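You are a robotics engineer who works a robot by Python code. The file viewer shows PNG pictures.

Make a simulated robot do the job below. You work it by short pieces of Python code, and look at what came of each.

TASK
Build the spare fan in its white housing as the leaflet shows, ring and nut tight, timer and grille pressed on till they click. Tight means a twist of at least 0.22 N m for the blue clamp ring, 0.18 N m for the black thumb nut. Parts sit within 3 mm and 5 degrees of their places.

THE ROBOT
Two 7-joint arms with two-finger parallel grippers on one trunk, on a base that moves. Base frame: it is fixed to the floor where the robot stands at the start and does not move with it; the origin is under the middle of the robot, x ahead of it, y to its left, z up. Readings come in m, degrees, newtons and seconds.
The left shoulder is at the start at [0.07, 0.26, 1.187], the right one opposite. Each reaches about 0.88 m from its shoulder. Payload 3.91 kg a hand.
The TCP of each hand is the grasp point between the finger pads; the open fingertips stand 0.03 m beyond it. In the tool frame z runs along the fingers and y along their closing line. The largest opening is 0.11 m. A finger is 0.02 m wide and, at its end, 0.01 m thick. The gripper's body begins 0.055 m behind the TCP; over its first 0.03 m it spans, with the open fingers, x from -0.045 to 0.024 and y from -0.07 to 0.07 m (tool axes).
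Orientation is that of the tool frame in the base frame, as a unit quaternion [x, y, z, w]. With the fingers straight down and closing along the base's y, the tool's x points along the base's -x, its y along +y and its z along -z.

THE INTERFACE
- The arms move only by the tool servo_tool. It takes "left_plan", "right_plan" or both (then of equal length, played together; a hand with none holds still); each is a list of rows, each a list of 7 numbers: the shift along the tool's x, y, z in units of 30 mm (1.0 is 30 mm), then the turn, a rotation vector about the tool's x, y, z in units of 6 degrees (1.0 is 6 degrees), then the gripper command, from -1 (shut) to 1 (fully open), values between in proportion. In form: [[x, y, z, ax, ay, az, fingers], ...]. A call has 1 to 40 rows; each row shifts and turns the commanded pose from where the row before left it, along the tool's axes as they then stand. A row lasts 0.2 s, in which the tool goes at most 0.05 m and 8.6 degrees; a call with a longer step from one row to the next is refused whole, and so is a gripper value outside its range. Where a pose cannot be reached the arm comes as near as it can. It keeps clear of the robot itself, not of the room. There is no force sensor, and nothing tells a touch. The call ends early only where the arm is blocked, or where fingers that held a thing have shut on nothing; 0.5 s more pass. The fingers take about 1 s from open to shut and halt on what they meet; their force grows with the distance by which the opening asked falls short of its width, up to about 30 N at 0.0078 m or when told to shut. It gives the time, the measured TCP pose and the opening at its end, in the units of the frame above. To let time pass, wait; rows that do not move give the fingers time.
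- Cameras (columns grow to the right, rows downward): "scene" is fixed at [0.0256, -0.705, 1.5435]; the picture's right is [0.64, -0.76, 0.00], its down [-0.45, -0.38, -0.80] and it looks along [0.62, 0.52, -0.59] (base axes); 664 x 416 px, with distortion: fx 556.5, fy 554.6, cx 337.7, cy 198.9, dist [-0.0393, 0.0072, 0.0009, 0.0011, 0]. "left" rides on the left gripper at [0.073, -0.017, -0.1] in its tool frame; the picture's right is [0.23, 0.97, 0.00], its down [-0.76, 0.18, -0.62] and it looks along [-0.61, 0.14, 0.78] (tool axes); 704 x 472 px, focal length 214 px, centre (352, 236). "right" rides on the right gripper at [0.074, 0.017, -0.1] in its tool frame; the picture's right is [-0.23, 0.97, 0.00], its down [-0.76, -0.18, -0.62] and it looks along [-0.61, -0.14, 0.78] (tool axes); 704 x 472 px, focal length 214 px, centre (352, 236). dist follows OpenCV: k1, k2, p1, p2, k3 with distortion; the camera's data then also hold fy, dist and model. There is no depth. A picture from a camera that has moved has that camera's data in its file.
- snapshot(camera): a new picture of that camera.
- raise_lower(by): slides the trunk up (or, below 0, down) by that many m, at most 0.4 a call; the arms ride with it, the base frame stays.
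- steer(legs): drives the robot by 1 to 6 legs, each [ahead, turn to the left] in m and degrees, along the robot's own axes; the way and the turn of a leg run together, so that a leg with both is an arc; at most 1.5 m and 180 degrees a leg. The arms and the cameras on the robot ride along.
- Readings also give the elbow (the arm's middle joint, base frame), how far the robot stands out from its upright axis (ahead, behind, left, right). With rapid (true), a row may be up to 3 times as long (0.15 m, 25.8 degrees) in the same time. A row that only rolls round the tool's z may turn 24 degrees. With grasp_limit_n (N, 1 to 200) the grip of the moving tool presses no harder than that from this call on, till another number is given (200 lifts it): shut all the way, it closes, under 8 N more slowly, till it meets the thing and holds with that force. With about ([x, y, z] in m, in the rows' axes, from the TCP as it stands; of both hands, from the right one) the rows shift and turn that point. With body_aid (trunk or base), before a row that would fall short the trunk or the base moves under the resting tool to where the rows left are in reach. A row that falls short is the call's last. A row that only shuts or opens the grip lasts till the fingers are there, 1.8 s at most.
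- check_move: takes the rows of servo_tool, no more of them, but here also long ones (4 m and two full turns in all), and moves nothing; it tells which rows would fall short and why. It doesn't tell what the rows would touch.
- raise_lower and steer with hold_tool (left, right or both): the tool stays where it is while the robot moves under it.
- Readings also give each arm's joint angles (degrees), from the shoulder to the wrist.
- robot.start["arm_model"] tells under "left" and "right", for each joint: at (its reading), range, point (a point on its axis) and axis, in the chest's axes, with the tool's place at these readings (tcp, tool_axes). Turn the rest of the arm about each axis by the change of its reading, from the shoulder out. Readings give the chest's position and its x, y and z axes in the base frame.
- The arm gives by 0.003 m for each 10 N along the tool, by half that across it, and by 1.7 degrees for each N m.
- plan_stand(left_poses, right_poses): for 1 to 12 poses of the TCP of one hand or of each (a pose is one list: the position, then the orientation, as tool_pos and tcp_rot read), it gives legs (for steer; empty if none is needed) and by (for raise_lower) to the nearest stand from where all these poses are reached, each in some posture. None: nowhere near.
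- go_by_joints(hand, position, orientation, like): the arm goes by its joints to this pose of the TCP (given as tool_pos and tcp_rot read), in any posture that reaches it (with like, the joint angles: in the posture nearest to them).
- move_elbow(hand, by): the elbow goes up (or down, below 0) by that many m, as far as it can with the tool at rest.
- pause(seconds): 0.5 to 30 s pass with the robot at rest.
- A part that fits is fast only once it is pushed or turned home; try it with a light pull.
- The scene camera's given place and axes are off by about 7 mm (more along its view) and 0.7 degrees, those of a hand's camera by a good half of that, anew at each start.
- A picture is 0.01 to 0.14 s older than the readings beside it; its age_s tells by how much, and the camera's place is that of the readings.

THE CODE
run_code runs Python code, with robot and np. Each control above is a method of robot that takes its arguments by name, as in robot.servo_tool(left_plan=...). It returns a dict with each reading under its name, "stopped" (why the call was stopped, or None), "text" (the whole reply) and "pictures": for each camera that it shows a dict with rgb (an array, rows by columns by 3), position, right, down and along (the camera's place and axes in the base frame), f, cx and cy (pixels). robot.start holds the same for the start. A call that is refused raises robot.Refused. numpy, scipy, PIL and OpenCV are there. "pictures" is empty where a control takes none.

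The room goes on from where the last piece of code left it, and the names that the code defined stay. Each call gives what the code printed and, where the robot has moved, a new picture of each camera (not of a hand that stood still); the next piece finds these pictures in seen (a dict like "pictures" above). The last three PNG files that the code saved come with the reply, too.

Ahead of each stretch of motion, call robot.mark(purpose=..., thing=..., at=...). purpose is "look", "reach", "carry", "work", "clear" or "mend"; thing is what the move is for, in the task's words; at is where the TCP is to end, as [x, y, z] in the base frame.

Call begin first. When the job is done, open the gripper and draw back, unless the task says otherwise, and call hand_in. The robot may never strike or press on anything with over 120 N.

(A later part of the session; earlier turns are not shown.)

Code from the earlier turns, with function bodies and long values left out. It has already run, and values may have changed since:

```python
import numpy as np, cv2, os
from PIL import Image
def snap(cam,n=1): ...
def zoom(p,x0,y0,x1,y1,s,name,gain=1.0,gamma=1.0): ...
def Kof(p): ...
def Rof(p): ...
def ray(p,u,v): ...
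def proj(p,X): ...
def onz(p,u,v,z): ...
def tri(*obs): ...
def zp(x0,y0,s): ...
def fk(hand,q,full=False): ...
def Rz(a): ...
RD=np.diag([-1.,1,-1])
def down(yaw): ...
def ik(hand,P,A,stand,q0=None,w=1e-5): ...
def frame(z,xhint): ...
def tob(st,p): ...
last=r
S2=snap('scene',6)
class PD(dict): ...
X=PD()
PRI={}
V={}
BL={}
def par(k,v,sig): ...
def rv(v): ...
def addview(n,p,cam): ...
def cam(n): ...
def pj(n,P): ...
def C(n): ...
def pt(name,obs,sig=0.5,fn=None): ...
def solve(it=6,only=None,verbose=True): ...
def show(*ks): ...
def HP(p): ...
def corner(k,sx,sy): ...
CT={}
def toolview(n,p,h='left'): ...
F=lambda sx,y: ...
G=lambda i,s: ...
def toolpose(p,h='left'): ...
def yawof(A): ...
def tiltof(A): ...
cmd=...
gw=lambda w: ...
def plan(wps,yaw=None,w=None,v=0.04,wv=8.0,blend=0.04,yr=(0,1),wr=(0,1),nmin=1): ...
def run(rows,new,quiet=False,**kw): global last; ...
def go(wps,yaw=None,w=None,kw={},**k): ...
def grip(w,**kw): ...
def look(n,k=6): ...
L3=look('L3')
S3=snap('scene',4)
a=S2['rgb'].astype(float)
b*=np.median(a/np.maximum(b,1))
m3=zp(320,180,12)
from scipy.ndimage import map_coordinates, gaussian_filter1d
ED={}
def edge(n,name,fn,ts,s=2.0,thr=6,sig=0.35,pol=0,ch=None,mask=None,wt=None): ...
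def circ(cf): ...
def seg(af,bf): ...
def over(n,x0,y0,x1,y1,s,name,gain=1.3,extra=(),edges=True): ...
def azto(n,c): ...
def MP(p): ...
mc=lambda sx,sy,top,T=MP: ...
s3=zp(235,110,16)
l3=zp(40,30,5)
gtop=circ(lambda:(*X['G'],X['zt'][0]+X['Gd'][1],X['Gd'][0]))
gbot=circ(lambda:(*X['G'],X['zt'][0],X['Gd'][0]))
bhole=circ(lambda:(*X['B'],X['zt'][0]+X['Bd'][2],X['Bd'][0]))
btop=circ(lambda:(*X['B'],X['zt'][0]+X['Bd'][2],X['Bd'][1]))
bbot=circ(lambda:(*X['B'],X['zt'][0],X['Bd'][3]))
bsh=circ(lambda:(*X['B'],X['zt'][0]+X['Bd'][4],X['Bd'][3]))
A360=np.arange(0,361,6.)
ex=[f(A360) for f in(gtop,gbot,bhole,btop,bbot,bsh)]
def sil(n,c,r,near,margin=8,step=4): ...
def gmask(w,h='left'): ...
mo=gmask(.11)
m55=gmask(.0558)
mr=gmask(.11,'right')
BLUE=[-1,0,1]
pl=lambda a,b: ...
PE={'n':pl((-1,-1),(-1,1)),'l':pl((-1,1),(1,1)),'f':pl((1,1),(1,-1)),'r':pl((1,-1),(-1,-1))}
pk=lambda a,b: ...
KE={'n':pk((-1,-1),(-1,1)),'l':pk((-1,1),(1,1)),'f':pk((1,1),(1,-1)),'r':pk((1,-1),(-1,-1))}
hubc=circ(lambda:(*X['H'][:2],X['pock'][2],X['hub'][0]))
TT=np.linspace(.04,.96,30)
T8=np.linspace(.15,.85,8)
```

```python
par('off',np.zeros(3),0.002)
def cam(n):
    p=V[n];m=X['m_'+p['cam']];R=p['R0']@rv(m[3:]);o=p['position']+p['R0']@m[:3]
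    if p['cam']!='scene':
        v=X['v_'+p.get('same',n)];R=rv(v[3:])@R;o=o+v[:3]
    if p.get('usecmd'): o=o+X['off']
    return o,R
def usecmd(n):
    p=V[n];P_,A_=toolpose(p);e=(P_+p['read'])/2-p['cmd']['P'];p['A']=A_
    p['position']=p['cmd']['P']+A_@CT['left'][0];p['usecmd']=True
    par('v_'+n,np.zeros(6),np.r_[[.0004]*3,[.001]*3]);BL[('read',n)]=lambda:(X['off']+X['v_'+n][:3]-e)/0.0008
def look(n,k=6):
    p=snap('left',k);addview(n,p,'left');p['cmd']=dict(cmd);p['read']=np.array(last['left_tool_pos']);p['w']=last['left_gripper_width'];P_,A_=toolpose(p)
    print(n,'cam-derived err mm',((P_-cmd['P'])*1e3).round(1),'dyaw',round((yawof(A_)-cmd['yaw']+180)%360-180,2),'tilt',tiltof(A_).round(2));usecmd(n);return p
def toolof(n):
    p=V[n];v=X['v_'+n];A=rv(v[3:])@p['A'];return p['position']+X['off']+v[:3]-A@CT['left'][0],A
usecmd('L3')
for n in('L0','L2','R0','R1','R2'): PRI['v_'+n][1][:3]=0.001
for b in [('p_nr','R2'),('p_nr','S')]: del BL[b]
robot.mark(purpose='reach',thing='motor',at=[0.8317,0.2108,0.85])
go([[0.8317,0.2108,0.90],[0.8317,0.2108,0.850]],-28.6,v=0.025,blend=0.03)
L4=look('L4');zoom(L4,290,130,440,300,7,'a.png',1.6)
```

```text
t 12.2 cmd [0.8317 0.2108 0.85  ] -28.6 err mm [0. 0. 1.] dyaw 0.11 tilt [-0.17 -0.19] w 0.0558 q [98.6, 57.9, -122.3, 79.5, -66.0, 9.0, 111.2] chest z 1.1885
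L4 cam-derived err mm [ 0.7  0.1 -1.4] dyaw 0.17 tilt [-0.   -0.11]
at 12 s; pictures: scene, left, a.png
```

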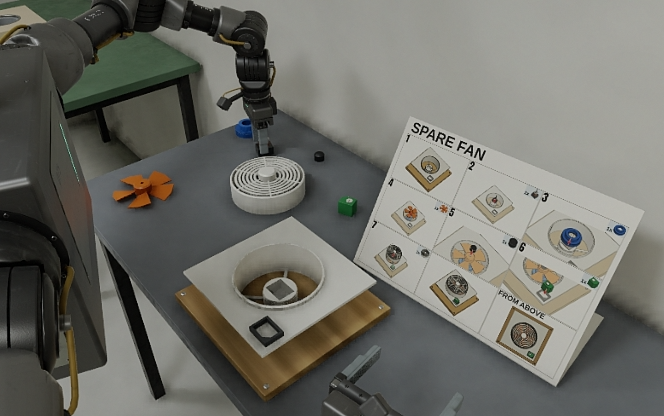

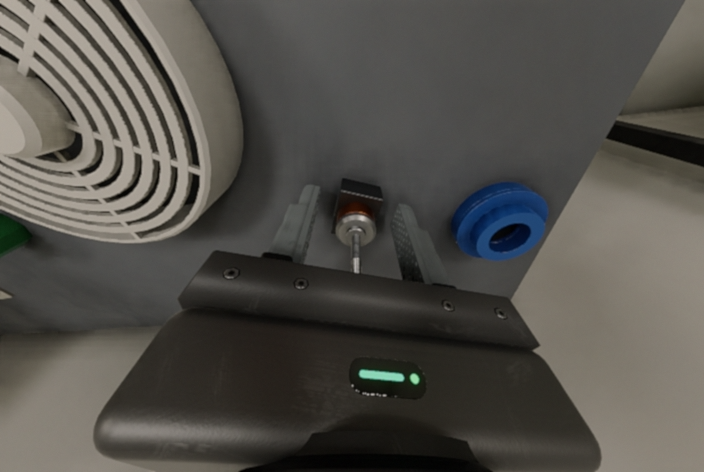

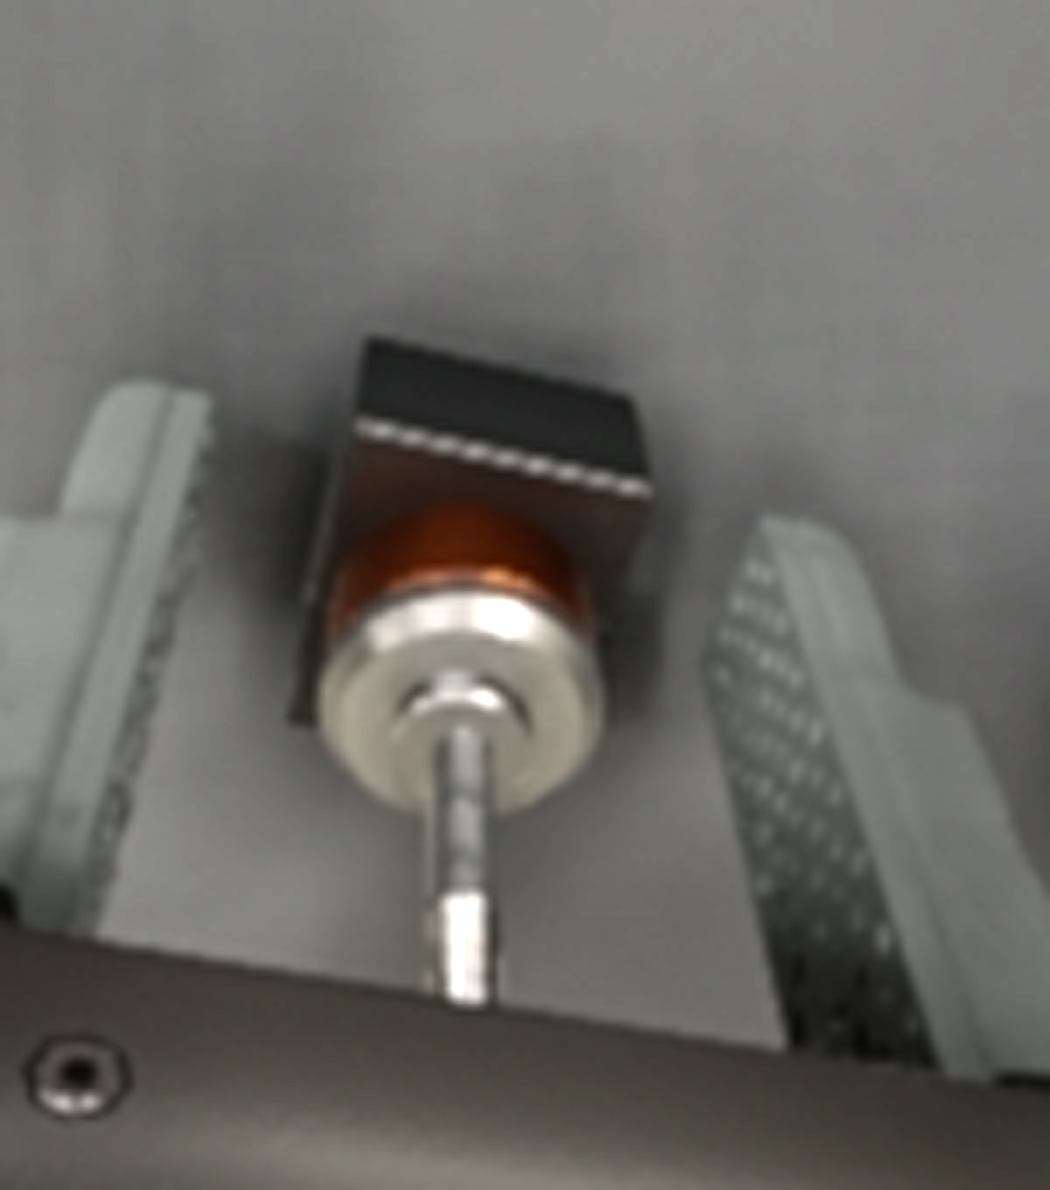

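```python
m4=zp(290,130,7)
pt('m1',{'L4':m4(367,333)},.5,mc(-1,-1,0));pt('m2',{'L4':m4(637,392)},.5,mc(-1,1,0))
pt('m3',{'L4':m4(352,422)},.5,mc(-1,-1,1));pt('m4',{'L4':m4(657,487)},.5,mc(-1,1,1));pt('m5',{'L4':m4(283,723)},.5,mc(1,-1,1))
par('Mc',[0.0133,0.038],0.01)
mcan=circ(lambda:(*X['M'][:2],X['zt'][0]+X['Mc'][1],X['Mc'][0]))
for it in range(3):
    s=2.5 if it==0 else 1.5;n='L4';m=m55
    edge(n,'gtop',gtop,sil(n,X['G'],.084,False),s,mask=m);edge(n,'gbot',gbot,sil(n,X['G'],.084,True),s,mask=m)
    edge(n,'bhole',bhole,np.arange(0,360,15),s,mask=m,thr=4);edge(n,'bbot',bbot,sil(n,X['B'],.034,True,step=8),s,mask=m,ch=BLUE)
    edge(n,'btop',btop,np.arange(0,360,12),s,mask=m,thr=3);edge(n,'bsh',bsh,sil(n,X['B'],.034,False,step=8),s,mask=m,ch=BLUE)
    edge(n,'mb',seg(mc(-1,-1,0),mc(-1,1,0)),T8,s);edge(n,'ml',seg(mc(-1,-1,1),mc(1,-1,1)),T8,1.5,thr=3)
    for n in('L3','L4'): edge(n,'mcanc',mcan,sil(n,X['M'],.0133,False,step=10),s,thr=3)
    solve(3,verbose=it==2)
show('zt','M','Md','Mc','G','Gd','B','Bd','H','off','v_L3','v_L4','m_left')
P_,A_=toolof('L4');print('motor bottom in tool',A_.T@(MP([0,0,0])-P_),X['M'][2]-yawof(A_))
over('L4',290,150,570,290,5,'a.png',1.6)
```

```text
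bad [(('p_fl', 'L2'), 1.7), (('p_fl', 'L0'), 2.1), (('m3', 'S3'), 1.9), (('m1', 'L4'), 18.9), (('m2', 'L4'), 18.1), (('m3', 'L4'), 20.9), (('m4', 'L4'), 20.3), (('m5', 'L4'), 15.3), (('mcanc', 'L4'), 2.2)]
zt [0.7975] +- [0.0007]
M [  0.8313   0.2108 -28.1788] +- [0.0007 0.0005 0.3893]
Md [0.0196 0.0156 0.021  0.0135 0.0392 0.0815] +- [0.0003 0.0001 0.0006 0.02   0.0009 0.0006]
Mc [0.014  0.0374] +- [0.0002 0.0006]
G [0.7256 0.0749] +- [0.0005 0.0004]
Gd [0.0839 0.0446] +- [0.0002 0.0004]
B [0.8865 0.3182] +- [0.0007 0.0006]
Bd [0.0142 0.0239 0.0284 0.0336 0.0156] +- [0.0001 0.0001 0.0002 0.0002 0.0005]
H [ 0.4908 -0.1958 -8.907 ] +- [0.0005 0.0005 0.0734]
off [-0.0002  0.0003  0.0003] +- [0.0005 0.0005 0.0005]
v_L3 [-0.0004 -0.0001  0.0002  0.0002  0.0005 -0.0006] +- [0.0003 0.0003 0.0003 0.0008 0.0009 0.0007]
v_L4 [ 0.0004  0.0001 -0.0002 -0.0004 -0.0003 -0.0002] +- [0.0003 0.0003 0.0003 0.0008 0.0009 0.0007]
m_left [-0.0031 -0.0004 -0.0072  0.002  -0.0051 -0.0034] +- [0.0002 0.0004 0.0005 0.0015 0.0012 0.0009]
motor bottom in tool [ 0.0004 -0.0006  0.0527] 0.2647793829094809
at 12 s; pictures: a.png
```

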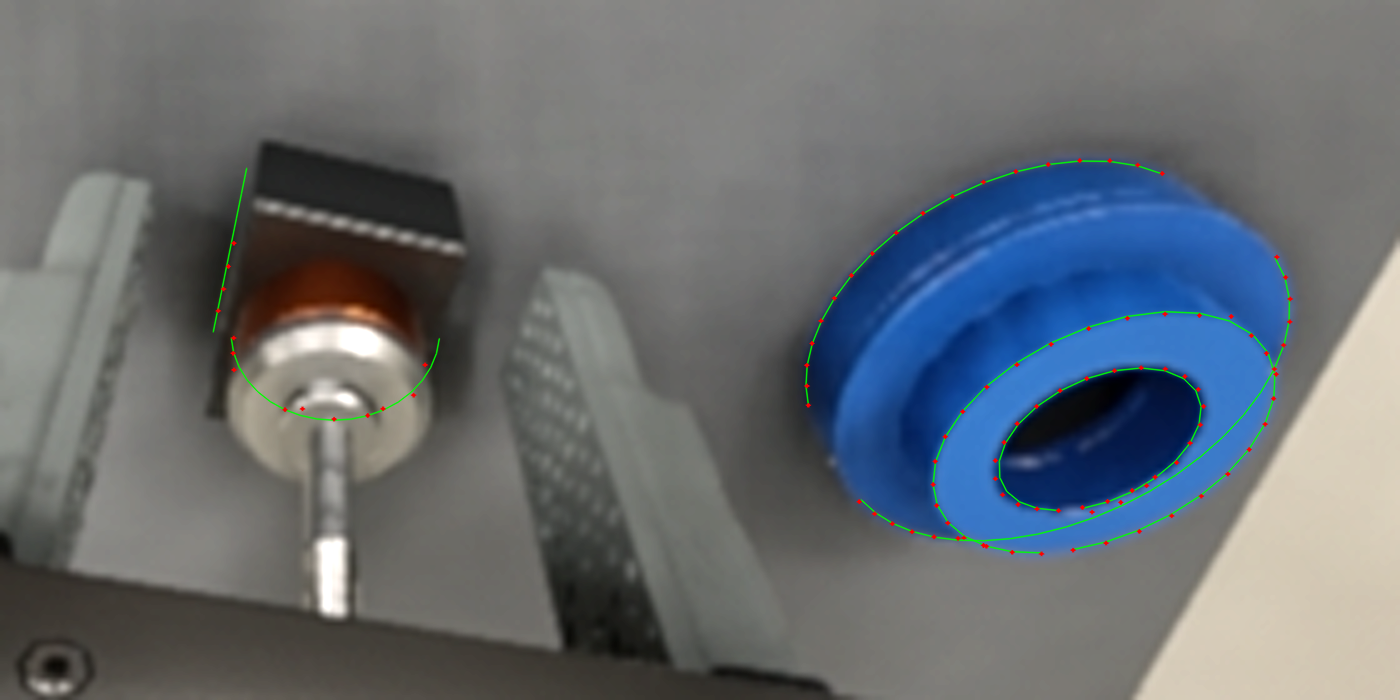

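```python
par('M2',X['M']+[0.009,-0.005,0],[1,1,100])
def MP2(p): m=X['M2'];return np.array(p,float)@Rz(m[2]).T+[m[0],m[1],X['zt'][0]]
pt('m1',{'L4':m4(367,333)},.5,mc(-1,-1,0,MP2));pt('m2',{'L4':m4(637,392)},.5,mc(-1,1,0,MP2))
pt('m3',{'L4':m4(352,422)},.5,mc(-1,-1,1,MP2));pt('m4',{'L4':m4(657,487)},.5,mc(-1,1,1,MP2));pt('m5',{'L4':m4(283,723)},.5,mc(1,-1,1,MP2))
for k in('ml','mcanc','mb'): BL.pop((k,'L4'),None)
solve(8,only=['M2'],verbose=False)
mcan2=circ(lambda:(*X['M2'][:2],X['zt'][0]+X['Mc'][1],X['Mc'][0]))
for it in range(3):
    n='L4';edge(n,'mb',seg(mc(-1,-1,0,MP2),mc(-1,1,0,MP2)),T8,1.5);edge(n,'mcanc',mcan2,sil(n,X['M2'],.0133,False,step=10),2,thr=3)
    solve(3,verbose=it==2)
show('zt','M','M2','Md','Mc','off','m_left')
P_,A_=toolof('L4');print('motor bottom in tool',A_.T@(MP2([0,0,0])-P_),X['M2'][2]-yawof(A_))
chk=snap('left',2);print('change since',np.abs(chk['rgb'][170:280,325:395].astype(float)/chk['rgb'].mean()-L4['rgb'][170:280,325:395]/L4['rgb'].mean()).mean())
d=MP2([0,0,0])-P_
tgt=cmd['P']+[d[0],d[1],0.0005]
robot.mark(purpose='reach',thing='motor',at=tgt.tolist())
go([tgt],v=0.01)
L5=look('L5')
MB=lambda T:[np.array([mc(*c,t,T)() for c in[(-1,-1),(-1,1),(1,1),(1,-1),(-1,-1)]]) for t in(0,1)]
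over('L5',290,150,440,290,7,'a.png',1.6,extra=MB(MP2)+[mcan2(A360)])
```

```text
bad [(('p_fl', 'L2'), 1.7), (('p_fl', 'L0'), 2.2), (('m3', 'S3'), 1.8)]
zt [0.7976] +- [0.0007]
M [  0.831    0.2109 -28.5045] +- [0.0007 0.0005 0.5058]
M2 [  0.8414   0.2074 -28.7678] +- [0.0007 0.0005 0.4042]
Md [0.0195 0.0158 0.021  0.0135 0.0394 0.0817] +- [0.0002 0.0001 0.0004 0.02   0.0009 0.0006]
Mc [0.014  0.0385] +- [0.0002 0.0005]
off [-0.0002  0.0003  0.0003] +- [0.0005 0.0005 0.0005]
m_left [-0.0032 -0.0005 -0.0072  0.0019 -0.005  -0.0034] +- [0.0002 0.0004 0.0005 0.0015 0.0012 0.0009]
motor bottom in tool [-0.0101  0.0013  0.0525] -0.3331694556305145
change since 0.007456110360216805
t 13.0 cmd [0.8412 0.207  0.8505] -28.6 err mm [-1.3  1.6  0.8] dyaw 0.11 tilt [-0.17 -0.19] w 0.0558 q [98.0, 56.3, -122.3, 76.4, -65.9, 10.3, 110.0] chest z 1.1884
L5 cam-derived err mm [ 1.7  0.9 -1.6] dyaw 0.11 tilt [ 0.01 -0.26]
at 13 s; pictures: scene, left, a.png
```

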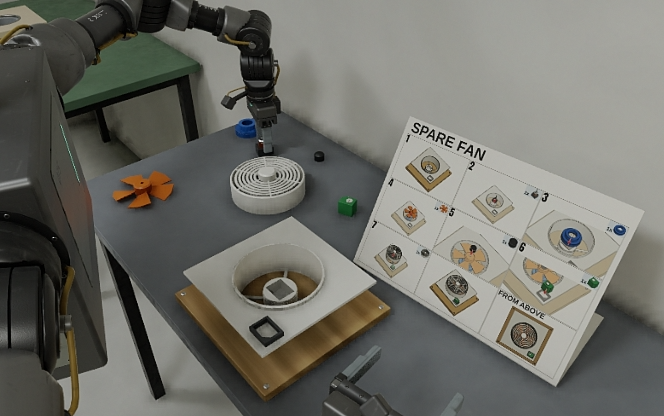

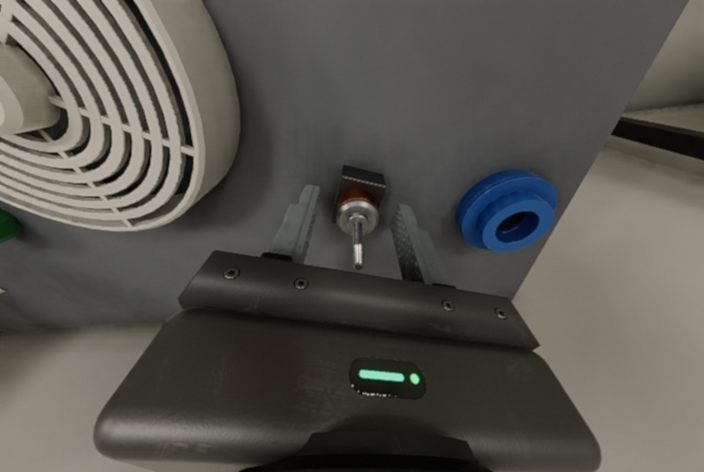

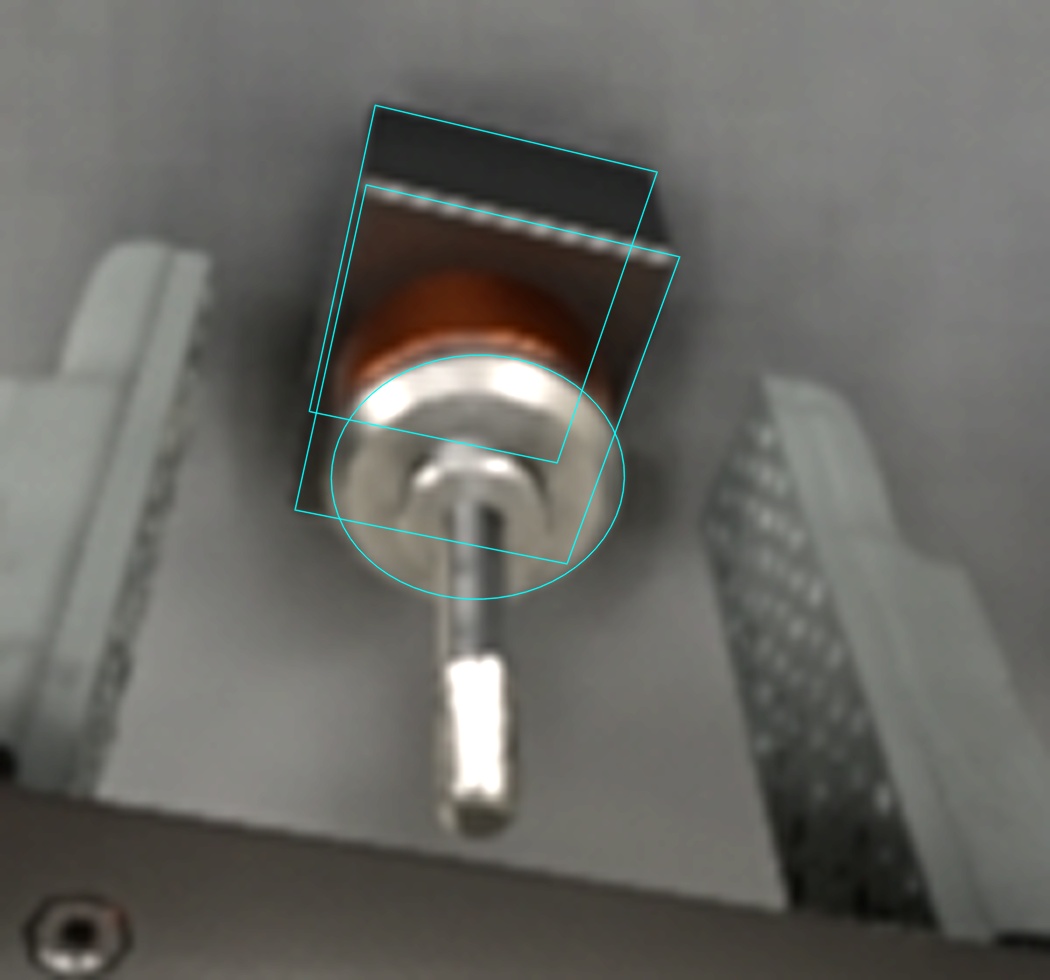

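```python
r=grip(0.0)
L6=look('L6')
assert 0.02<r['left_gripper_width']<0.033
Hc=X['H'][:2]-X['off'][:2]
robot.mark(purpose='carry',thing='motor',at=[*Hc,0.876])
p0=cmd['P'].copy()
rows,new=plan([[p0[0]-0.005,p0[1],0.98],[*Hc,0.985],[*Hc,0.915]],-98.8,blend=0.05,yr=(0.1,0.85))
ck=robot.check_move(left_plan=rows)['text'];print(len(rows),ck)
assert 'every row' in ck
run(rows,new)
L7=look('L7')
over('L6',290,150,440,290,6,'a.png',1.6,extra=MB(MP2)+[mcan2(A360)])
over('L7',270,100,450,290,6,'b.png',1.2,extra=[hubc(A360)]+[KE[k](np.array([0,1.])) for k in KE])
```

```text
t 13.8 cmd [0.8412 0.207  0.8505] -28.6 err mm [-1.2  1.5  0.6] dyaw 0.11 tilt [-0.17 -0.19] w 0.0317 q [98.0, 56.3, -122.3, 76.3, -65.8, 10.4, 109.9] chest z 1.1885
L6 cam-derived err mm [ 1.8  0.9 -1.7] dyaw 0.08 tilt [ 0.02 -0.26]
20 every row is in reach
t 18.2 cmd [ 0.491 -0.196  0.915] -98.8 err mm [-2.1  0.2  1. ] dyaw 0.04 tilt [-0.1  -0.24] w 0.0276 q [106.2, 0.1, -111.3, 115.9, -63.8, 5.7, 132.7] chest z 1.1873
L7 cam-derived err mm [-0.2 -0.3  0.7] dyaw -0.06 tilt [-0.15 -0.17]
at 18 s; pictures: scene, left, a.png, b.png
```

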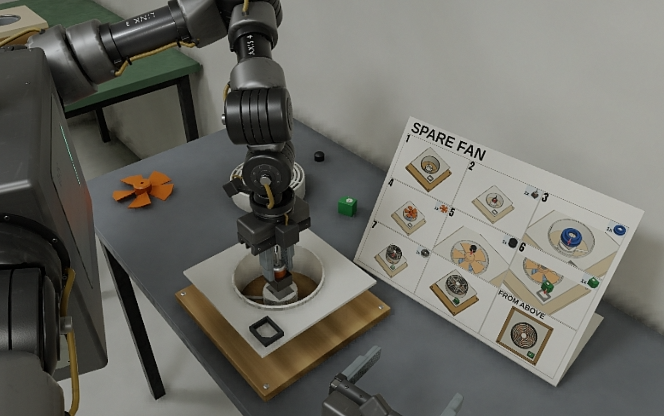

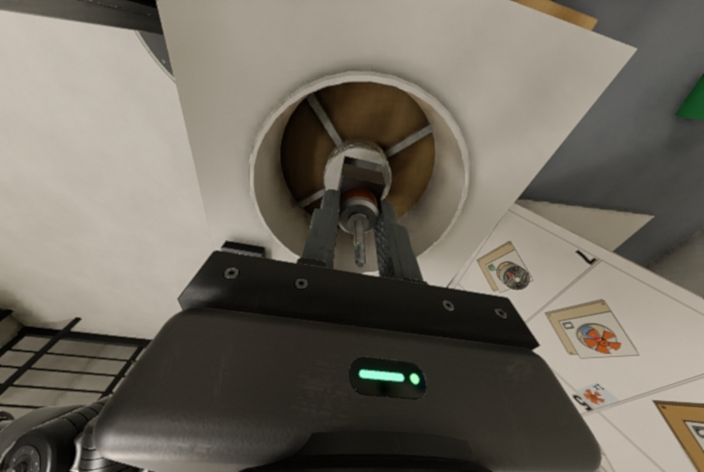

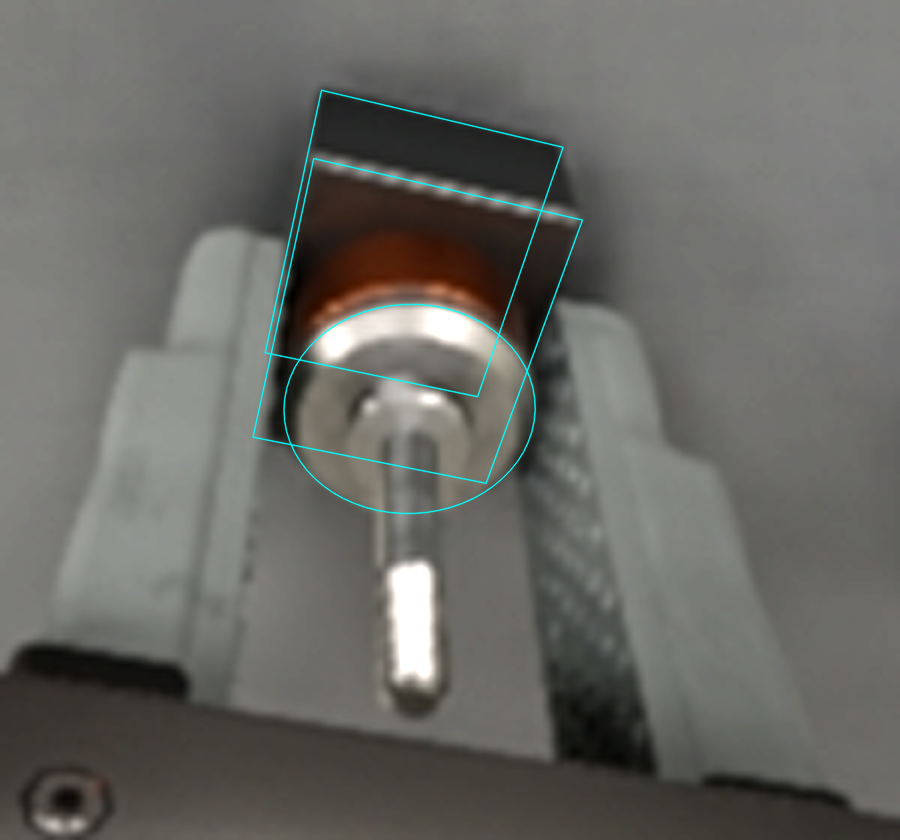

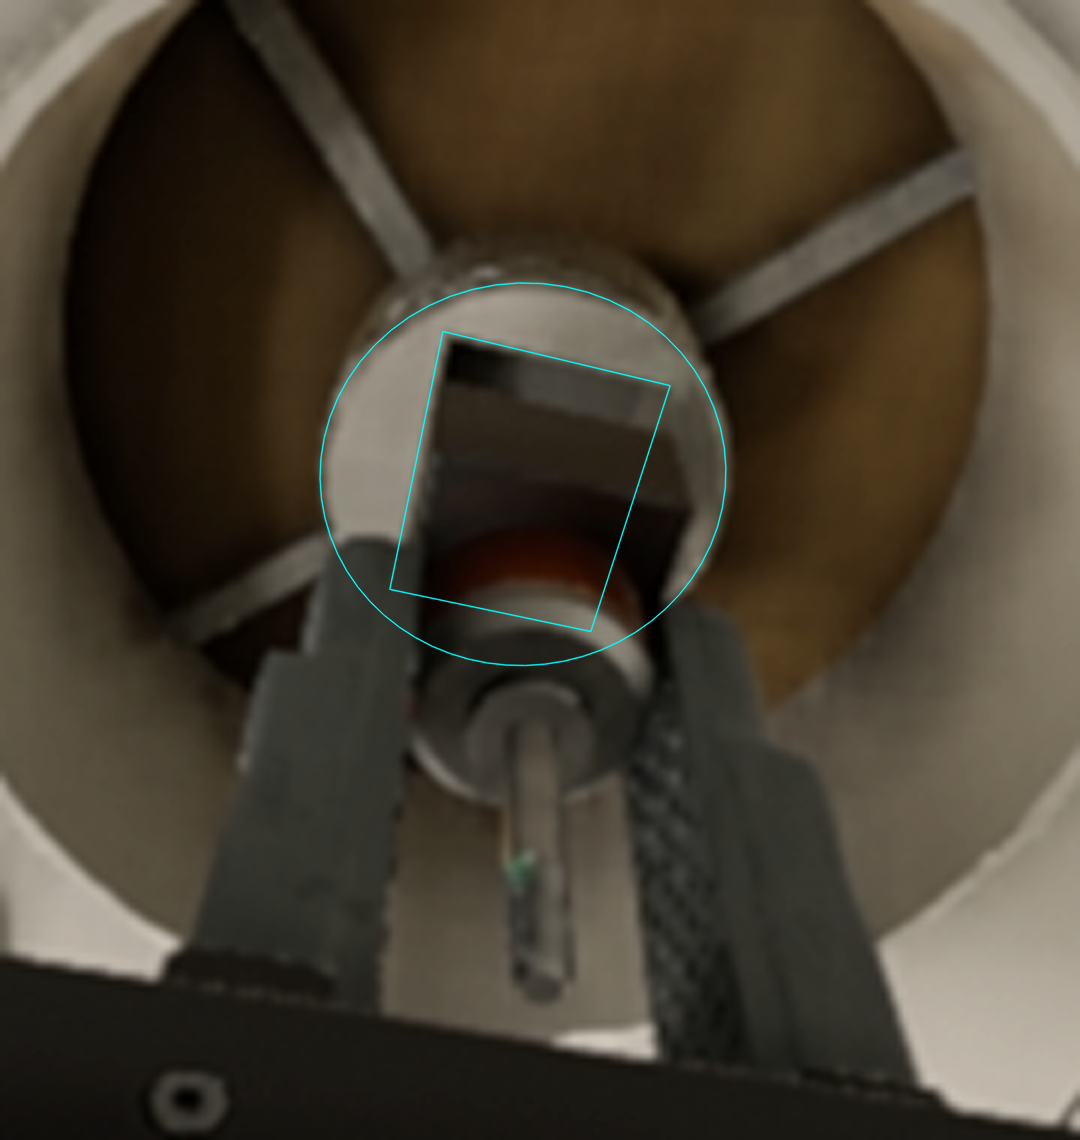

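```python
def side(n,k=6):
    a=snap('scene',k);addview('S'+n,a,'scene');b=snap('right',k);addview('R'+n,b,'right');PRI['v_R'+n][1][:3]=0.0012;return a,b
side('7')
par('rim',[0.0765,0.0805,0.881],0.02)
rimi=circ(lambda:(*X['H'][:2],X['rim'][2],X['rim'][0]));rimo=circ(lambda:(*X['H'][:2],X['rim'][2],X['rim'][1]))
P_,A_=toolof('L7');toolview('T7',L7)
par('Mh',[0,0,0.053,0,0,0],np.r_[[0.003]*3,0.01,0.03,0.05])
def inhand(k):
    def T(p): m=X[k];return (np.array(p,float)@RD.T)@rv(m[3:]).T+m[:3]
    return T
def toworld(n,T):
    def W(p): P_,A_=toolof(n);return T(p)@A_.T+P_
    return W
TM=inhand('Mh');WM=toworld('L7',TM)
def circT(T,r,z): return lambda t:T(np.c_[r()*np.cos(np.radians(t)),r()*np.sin(np.radians(t)),z()+0*t])
def mex(T): return MB(T)+[circT(T,lambda:X['Mc'][0],lambda:X['Mc'][1])(A360),circT(T,lambda:.0028,lambda:X['Md'][5])(A360)]
over('T7',320,150,400,280,9,'a.png',2.5,extra=mex(TM))
over('R7',20,130,220,330,6,'b.png',1.5,extra=mex(WM)+[rimi(A360),rimo(A360)])
zoom(L7,320,150,400,280,9,'c.png',2.8)
```

```text
at 18 s; pictures: a.png, b.png, c.png
```

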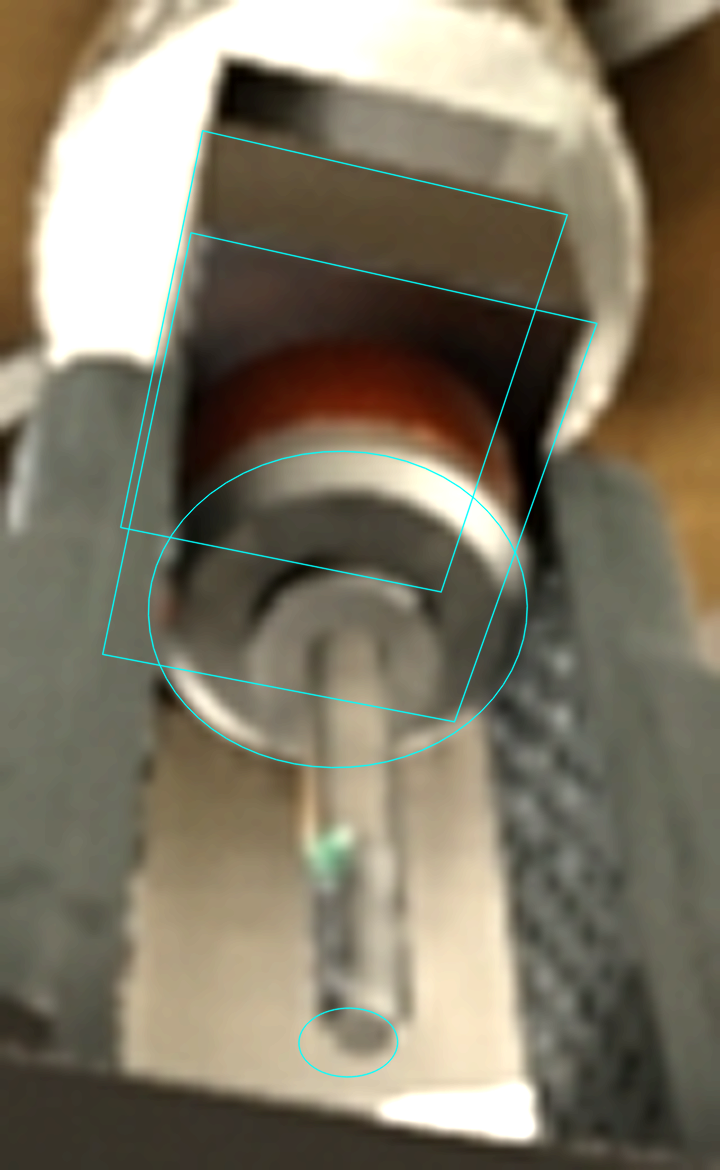

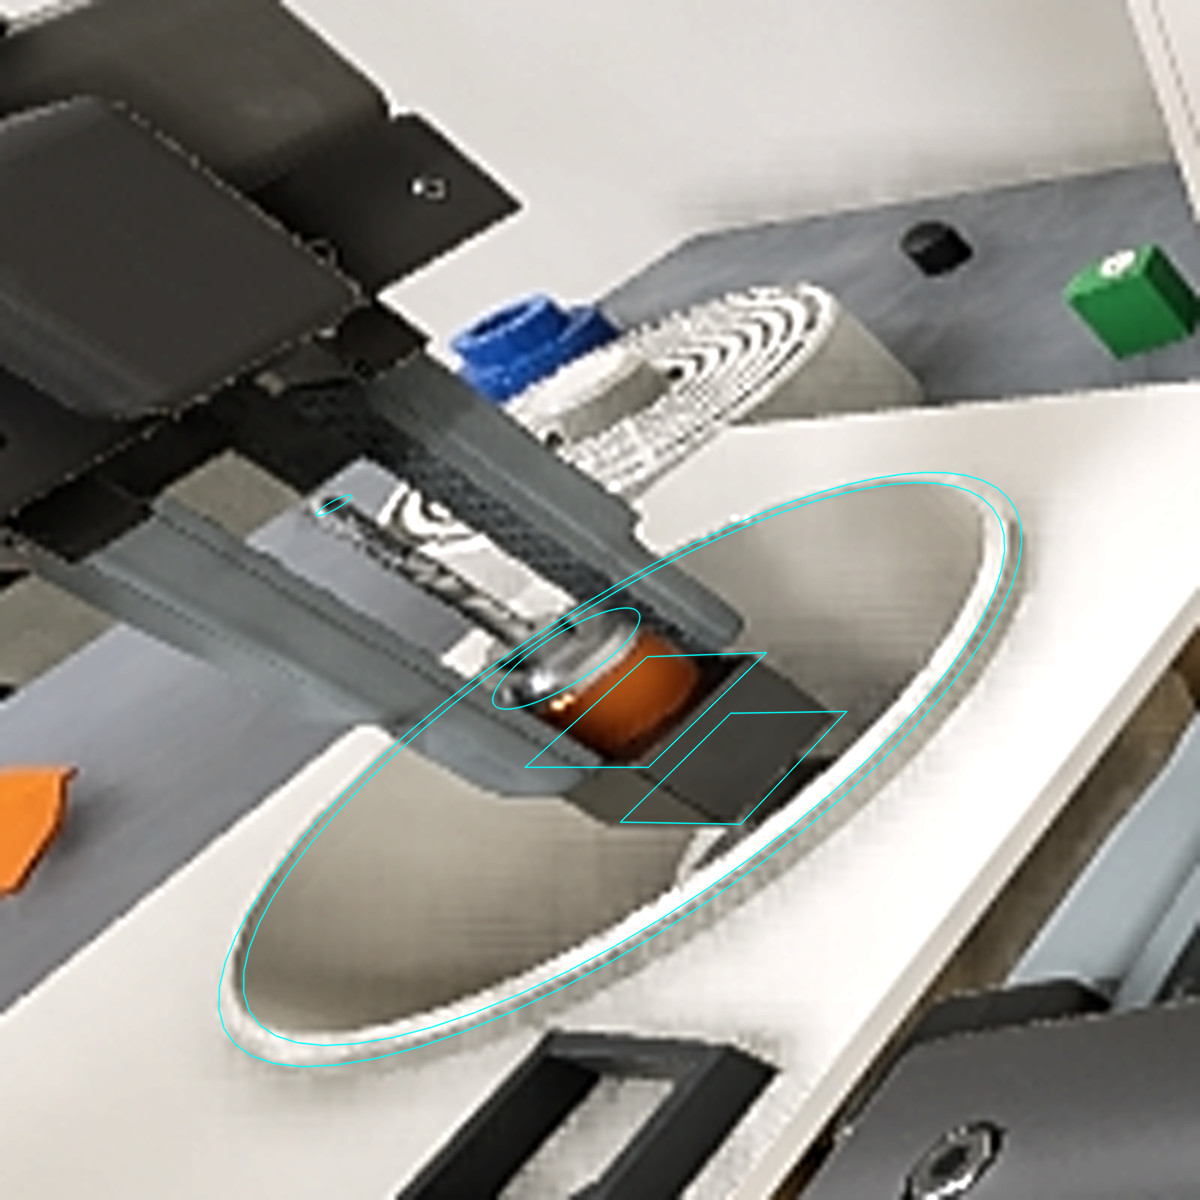

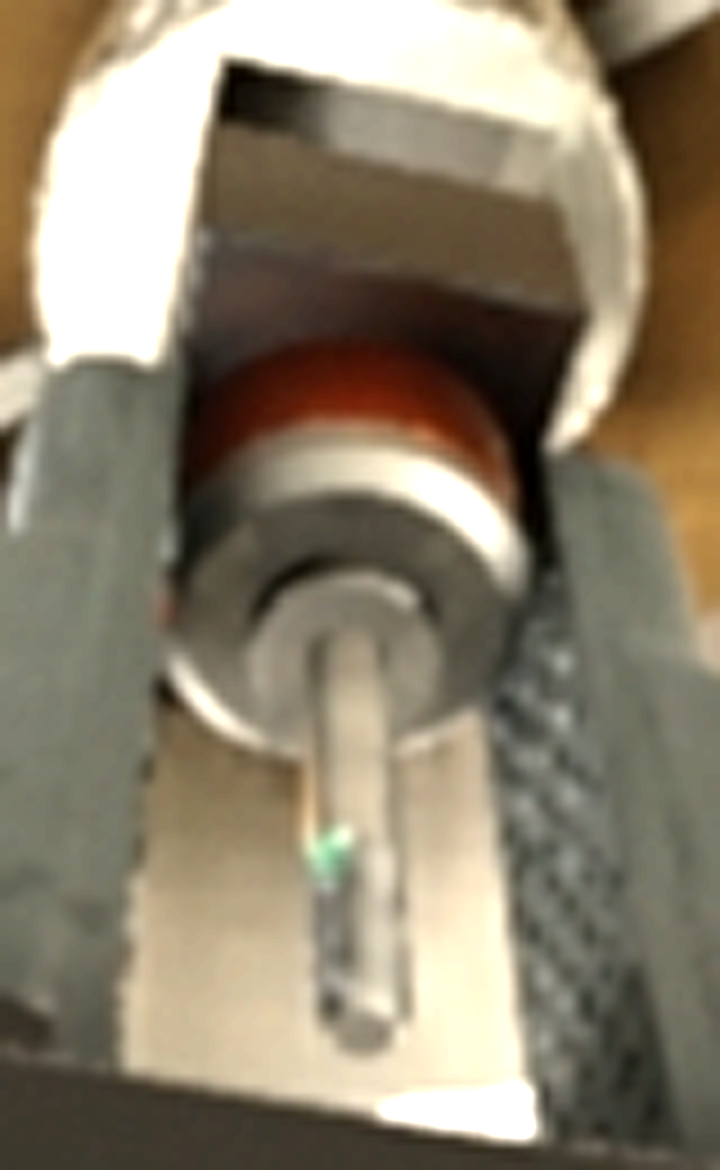

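```python
X['rim'][:]=[0.0775,0.0815,0.882]
par('duct',0.813,0.01);ductb=circ(lambda:(*X['H'][:2],X['duct'][0],X['rim'][0]))
def housing(n,m,s,pe='nlfr',rim=True,bottom=True):
    for k in pe: edge(n,'pe'+k,PE[k],np.linspace(.02,.98,50),s,mask=m,thr=3)
    if rim: edge(n,'rimi',rimi,A360[:-1],s,mask=m,thr=4,pol=RIMPOL,wt=20)
    if bottom: edge(n,'ductb',ductb,A360[:-1],s,mask=m,thr=4,wt=20)
RIMPOL=-1
m28=gmask(.0276)
t7=zp(320,150,9)
pt('mtip',{'T7':t7(361,1024)},.5,lambda:TM([0,0,X['Md'][5]]))
pt('mtip',{'L5':zp(290,150,7)(479,812)},.5,lambda:MP2([0,0,X['Md'][5]]))
par('Mb',0,0.0005)
for it in range(4):
    s=2.5 if it<2 else 1.2
    housing('L7',m28,s,'nlfr')
    for n in('R2','R0','R1','S'): edge(n,'rimi',rimi,A360[:-1],s,thr=4,pol=RIMPOL)
    housing('R7',lambda u,v:mr(u,v) and not(70<u<150 and 205<v<265),s,'l',bottom=False)
    pt('dial',{'R7':zp(20,130,6)(1118,262)})
    n='L5';m=m55
    edge(n,'gtop',gtop,sil(n,X['G'],.084,False),s,mask=m);edge(n,'gbot',gbot,sil(n,X['G'],.084,True),s,mask=m)
    edge(n,'bhole',bhole,np.arange(0,360,15),s,mask=m,thr=4);edge(n,'bbot',bbot,sil(n,X['B'],.034,True,step=8),s,mask=m,ch=BLUE);edge(n,'btop',btop,np.arange(0,360,12),s,mask=m,thr=3)
    edge(n,'mb',seg(mc(-1,-1,0,MP2),mc(-1,1,0,MP2)),T8,1.5)
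    edge('L7','kel',KE['l'],np.linspace(.1,.8,8),s);edge('L7','hub1',hubc,np.arange(130,190,8),s);edge('L7','hub2',hubc,np.arange(-20,40,8),s)
    edge('T7','mb',seg(mc(-1,-1,0,TM),mc(-1,1,0,TM)),np.linspace(.35,.9,8),s,thr=3);edge('T7','mt',seg(mc(-1,-1,1,TM),mc(-1,1,1,TM)),np.linspace(.35,.9,8),1.2,thr=2)
    edge('T7','ml',seg(mc(-1,-1,1,TM),mc(1,-1,1,TM)),np.linspace(.03,.2,4),s,thr=3);edge('T7','mr',seg(mc(-1,1,1,TM),mc(1,1,1,TM)),np.linspace(.05,.25,4),s,thr=3)
    edge('T7','mvl',seg(mc(-1,-1,0,TM),mc(-1,-1,1,TM)),np.linspace(.2,.8,4),s,thr=3);edge('T7','mvr',seg(mc(-1,1,0,TM),mc(-1,1,1,TM)),np.linspace(.2,.8,4),s,thr=3)
    edge('R7','mv1',seg(mc(-1,-1,0,WM),mc(-1,-1,1,WM)),np.linspace(.55,.9,4),s,thr=3);edge('R7','mv2',seg(mc(1,1,0,WM),mc(1,1,1,WM)),np.linspace(.2,.8,5),s,thr=3);edge('R7','mb',seg(mc(-1,-1,0,WM),mc(1,-1,0,WM)),np.linspace(.1,.6,5),s,thr=3)
    solve(3,verbose=it==3)
show('zt','Mh','Md','H','pock','rim','duct','plate','off','v_L7','m_left')
P_,A_=toolof('L7');print('bottom',WM([0,0,0]),'tip',WM([0,0,.08]),'long axis',np.degrees(np.arctan2(*(WM([1,0,0])-WM([0,0,0]))[1::-1])))
over('L7',140,0,660,290,3,'a.png',1.3);over('T7',320,150,400,280,8,'b.png',2.5,extra=mex(TM))
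```

```text
bad [(('p_fl', 'L2'), 1.7), (('p_fl', 'L0'), 1.8), (('m3', 'S3'), 1.7), (('mtip', 'T7'), 1.7), (('pen', 'L7'), 2.1), (('hub1', 'L7'), 1.8), (('mv1', 'R7'), 2.0)]
zt [0.7975] +- [0.0006]
Mh [ 0.0003 -0.0002  0.0554  0.0115  0.0145  0.0087] +- [0.0004 0.0003 0.0007 0.0053 0.0066 0.0089]
Md [0.0192 0.0158 0.0218 0.0135 0.0398 0.0819] +- [0.0002 0.0001 0.0003 0.02   0.0008 0.0004]
H [ 0.4908 -0.1959 -8.8955] +- [0.0004 0.0003 0.0604]
pock [0.0161 0.0201 0.8425] +- [0.0001 0.0001 0.0006]
rim [0.0748 0.0805 0.8824] +- [0.0001 0.02   0.0005]
duct [0.8145] +- [0.0007]
plate [0.1183 0.1186 0.8742] +- [0.0002 0.0002 0.0006]
off [-0.0002  0.0007  0.0004] +- [0.0003 0.0002 0.0003]
v_L7 [-0.0003  0.0001  0.0007 -0.0003  0.0008 -0.0005] +- [0.0003 0.0003 0.0003 0.0009 0.0008 0.0009]
m_left [-0.0032 -0.0005 -0.0075  0.0012 -0.0049 -0.0034] +- [0.0002 0.0003 0.0004 0.0011 0.001  0.0008]
bottom [ 0.4901 -0.195   0.8607] tip [ 0.4911 -0.1961  0.9407] long axis -99.39655474667839
at 18 s; pictures: a.png, b.png
```

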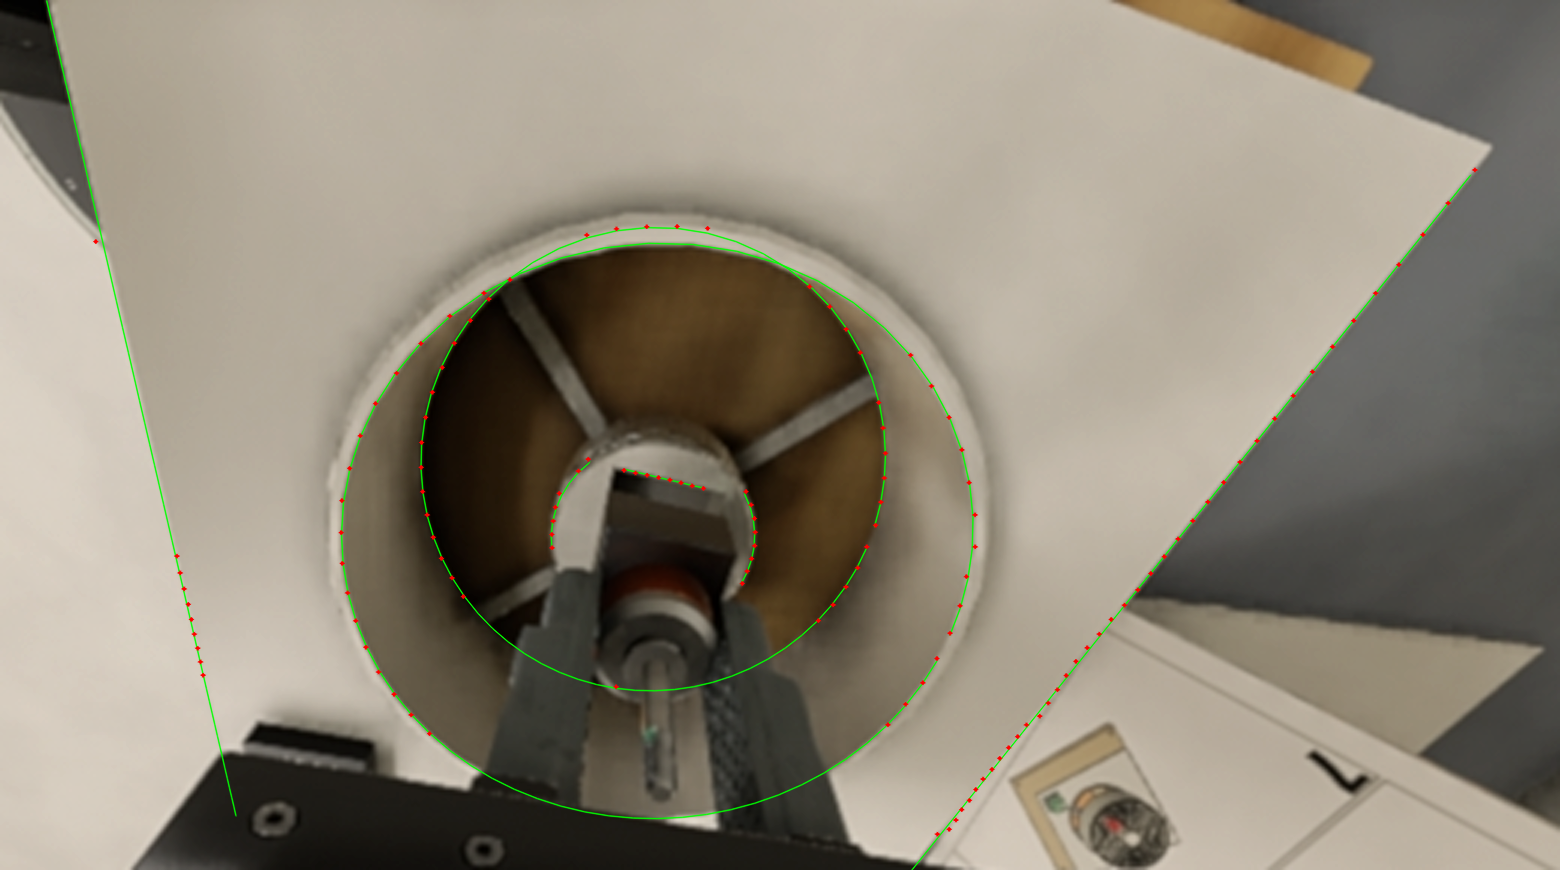

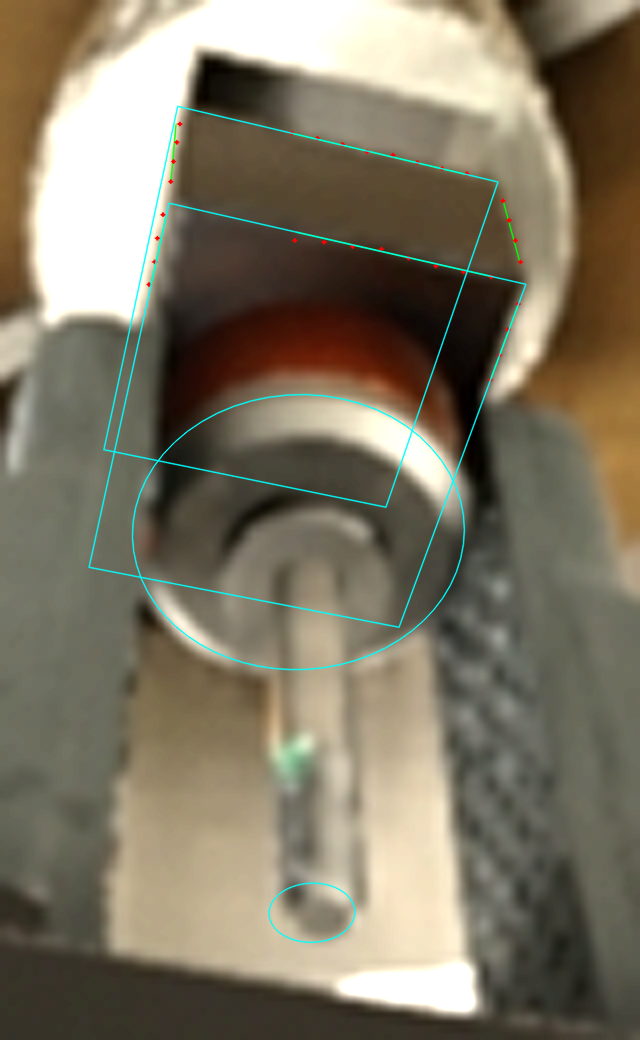

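```python
for b in[('pen','L7'),('mv1','R7')]: BL.pop(b,None)
go([cmd['P']+[0.0005,-0.0007,-0.0155]],v=0.012)
L8=look('L8')
for it in range(2): housing('L8',m28,1.5,'lf');solve(3,only=['v_L8'])
WM=toworld('L8',TM);print(WM([0,0,0]),X['H'],X['v_L8'])
zoom(L8,320,140,405,215,14,'a.png',2.2);over('L8',320,140,405,215,14,'b.png',2.2,extra=[KE[k](np.array([0,1.])) for k in KE])
```

```text
t 19.0 cmd [ 0.4915 -0.1967  0.8995] -98.8 err mm [-1.8  1.1  1.5] dyaw 0.04 tilt [-0.09 -0.07] w 0.0276 q [104.3, -0.3, -112.5, 115.0, -63.5, 3.8, 131.9] chest z 1.1872
L8 cam-derived err mm [0.1 1.6 0.1] dyaw -0.11 tilt [-0.29 -0.16]
bad [(('ductb', 'L8'), 1.7)]
bad []
[ 0.4908 -0.1948  0.8447] [ 0.4908 -0.1959 -8.8955] [-0.0002  0.0009  0.0002  0.0008 -0.0007 -0.0002]
at 19 s; pictures: scene, left, a.png, b.png
```

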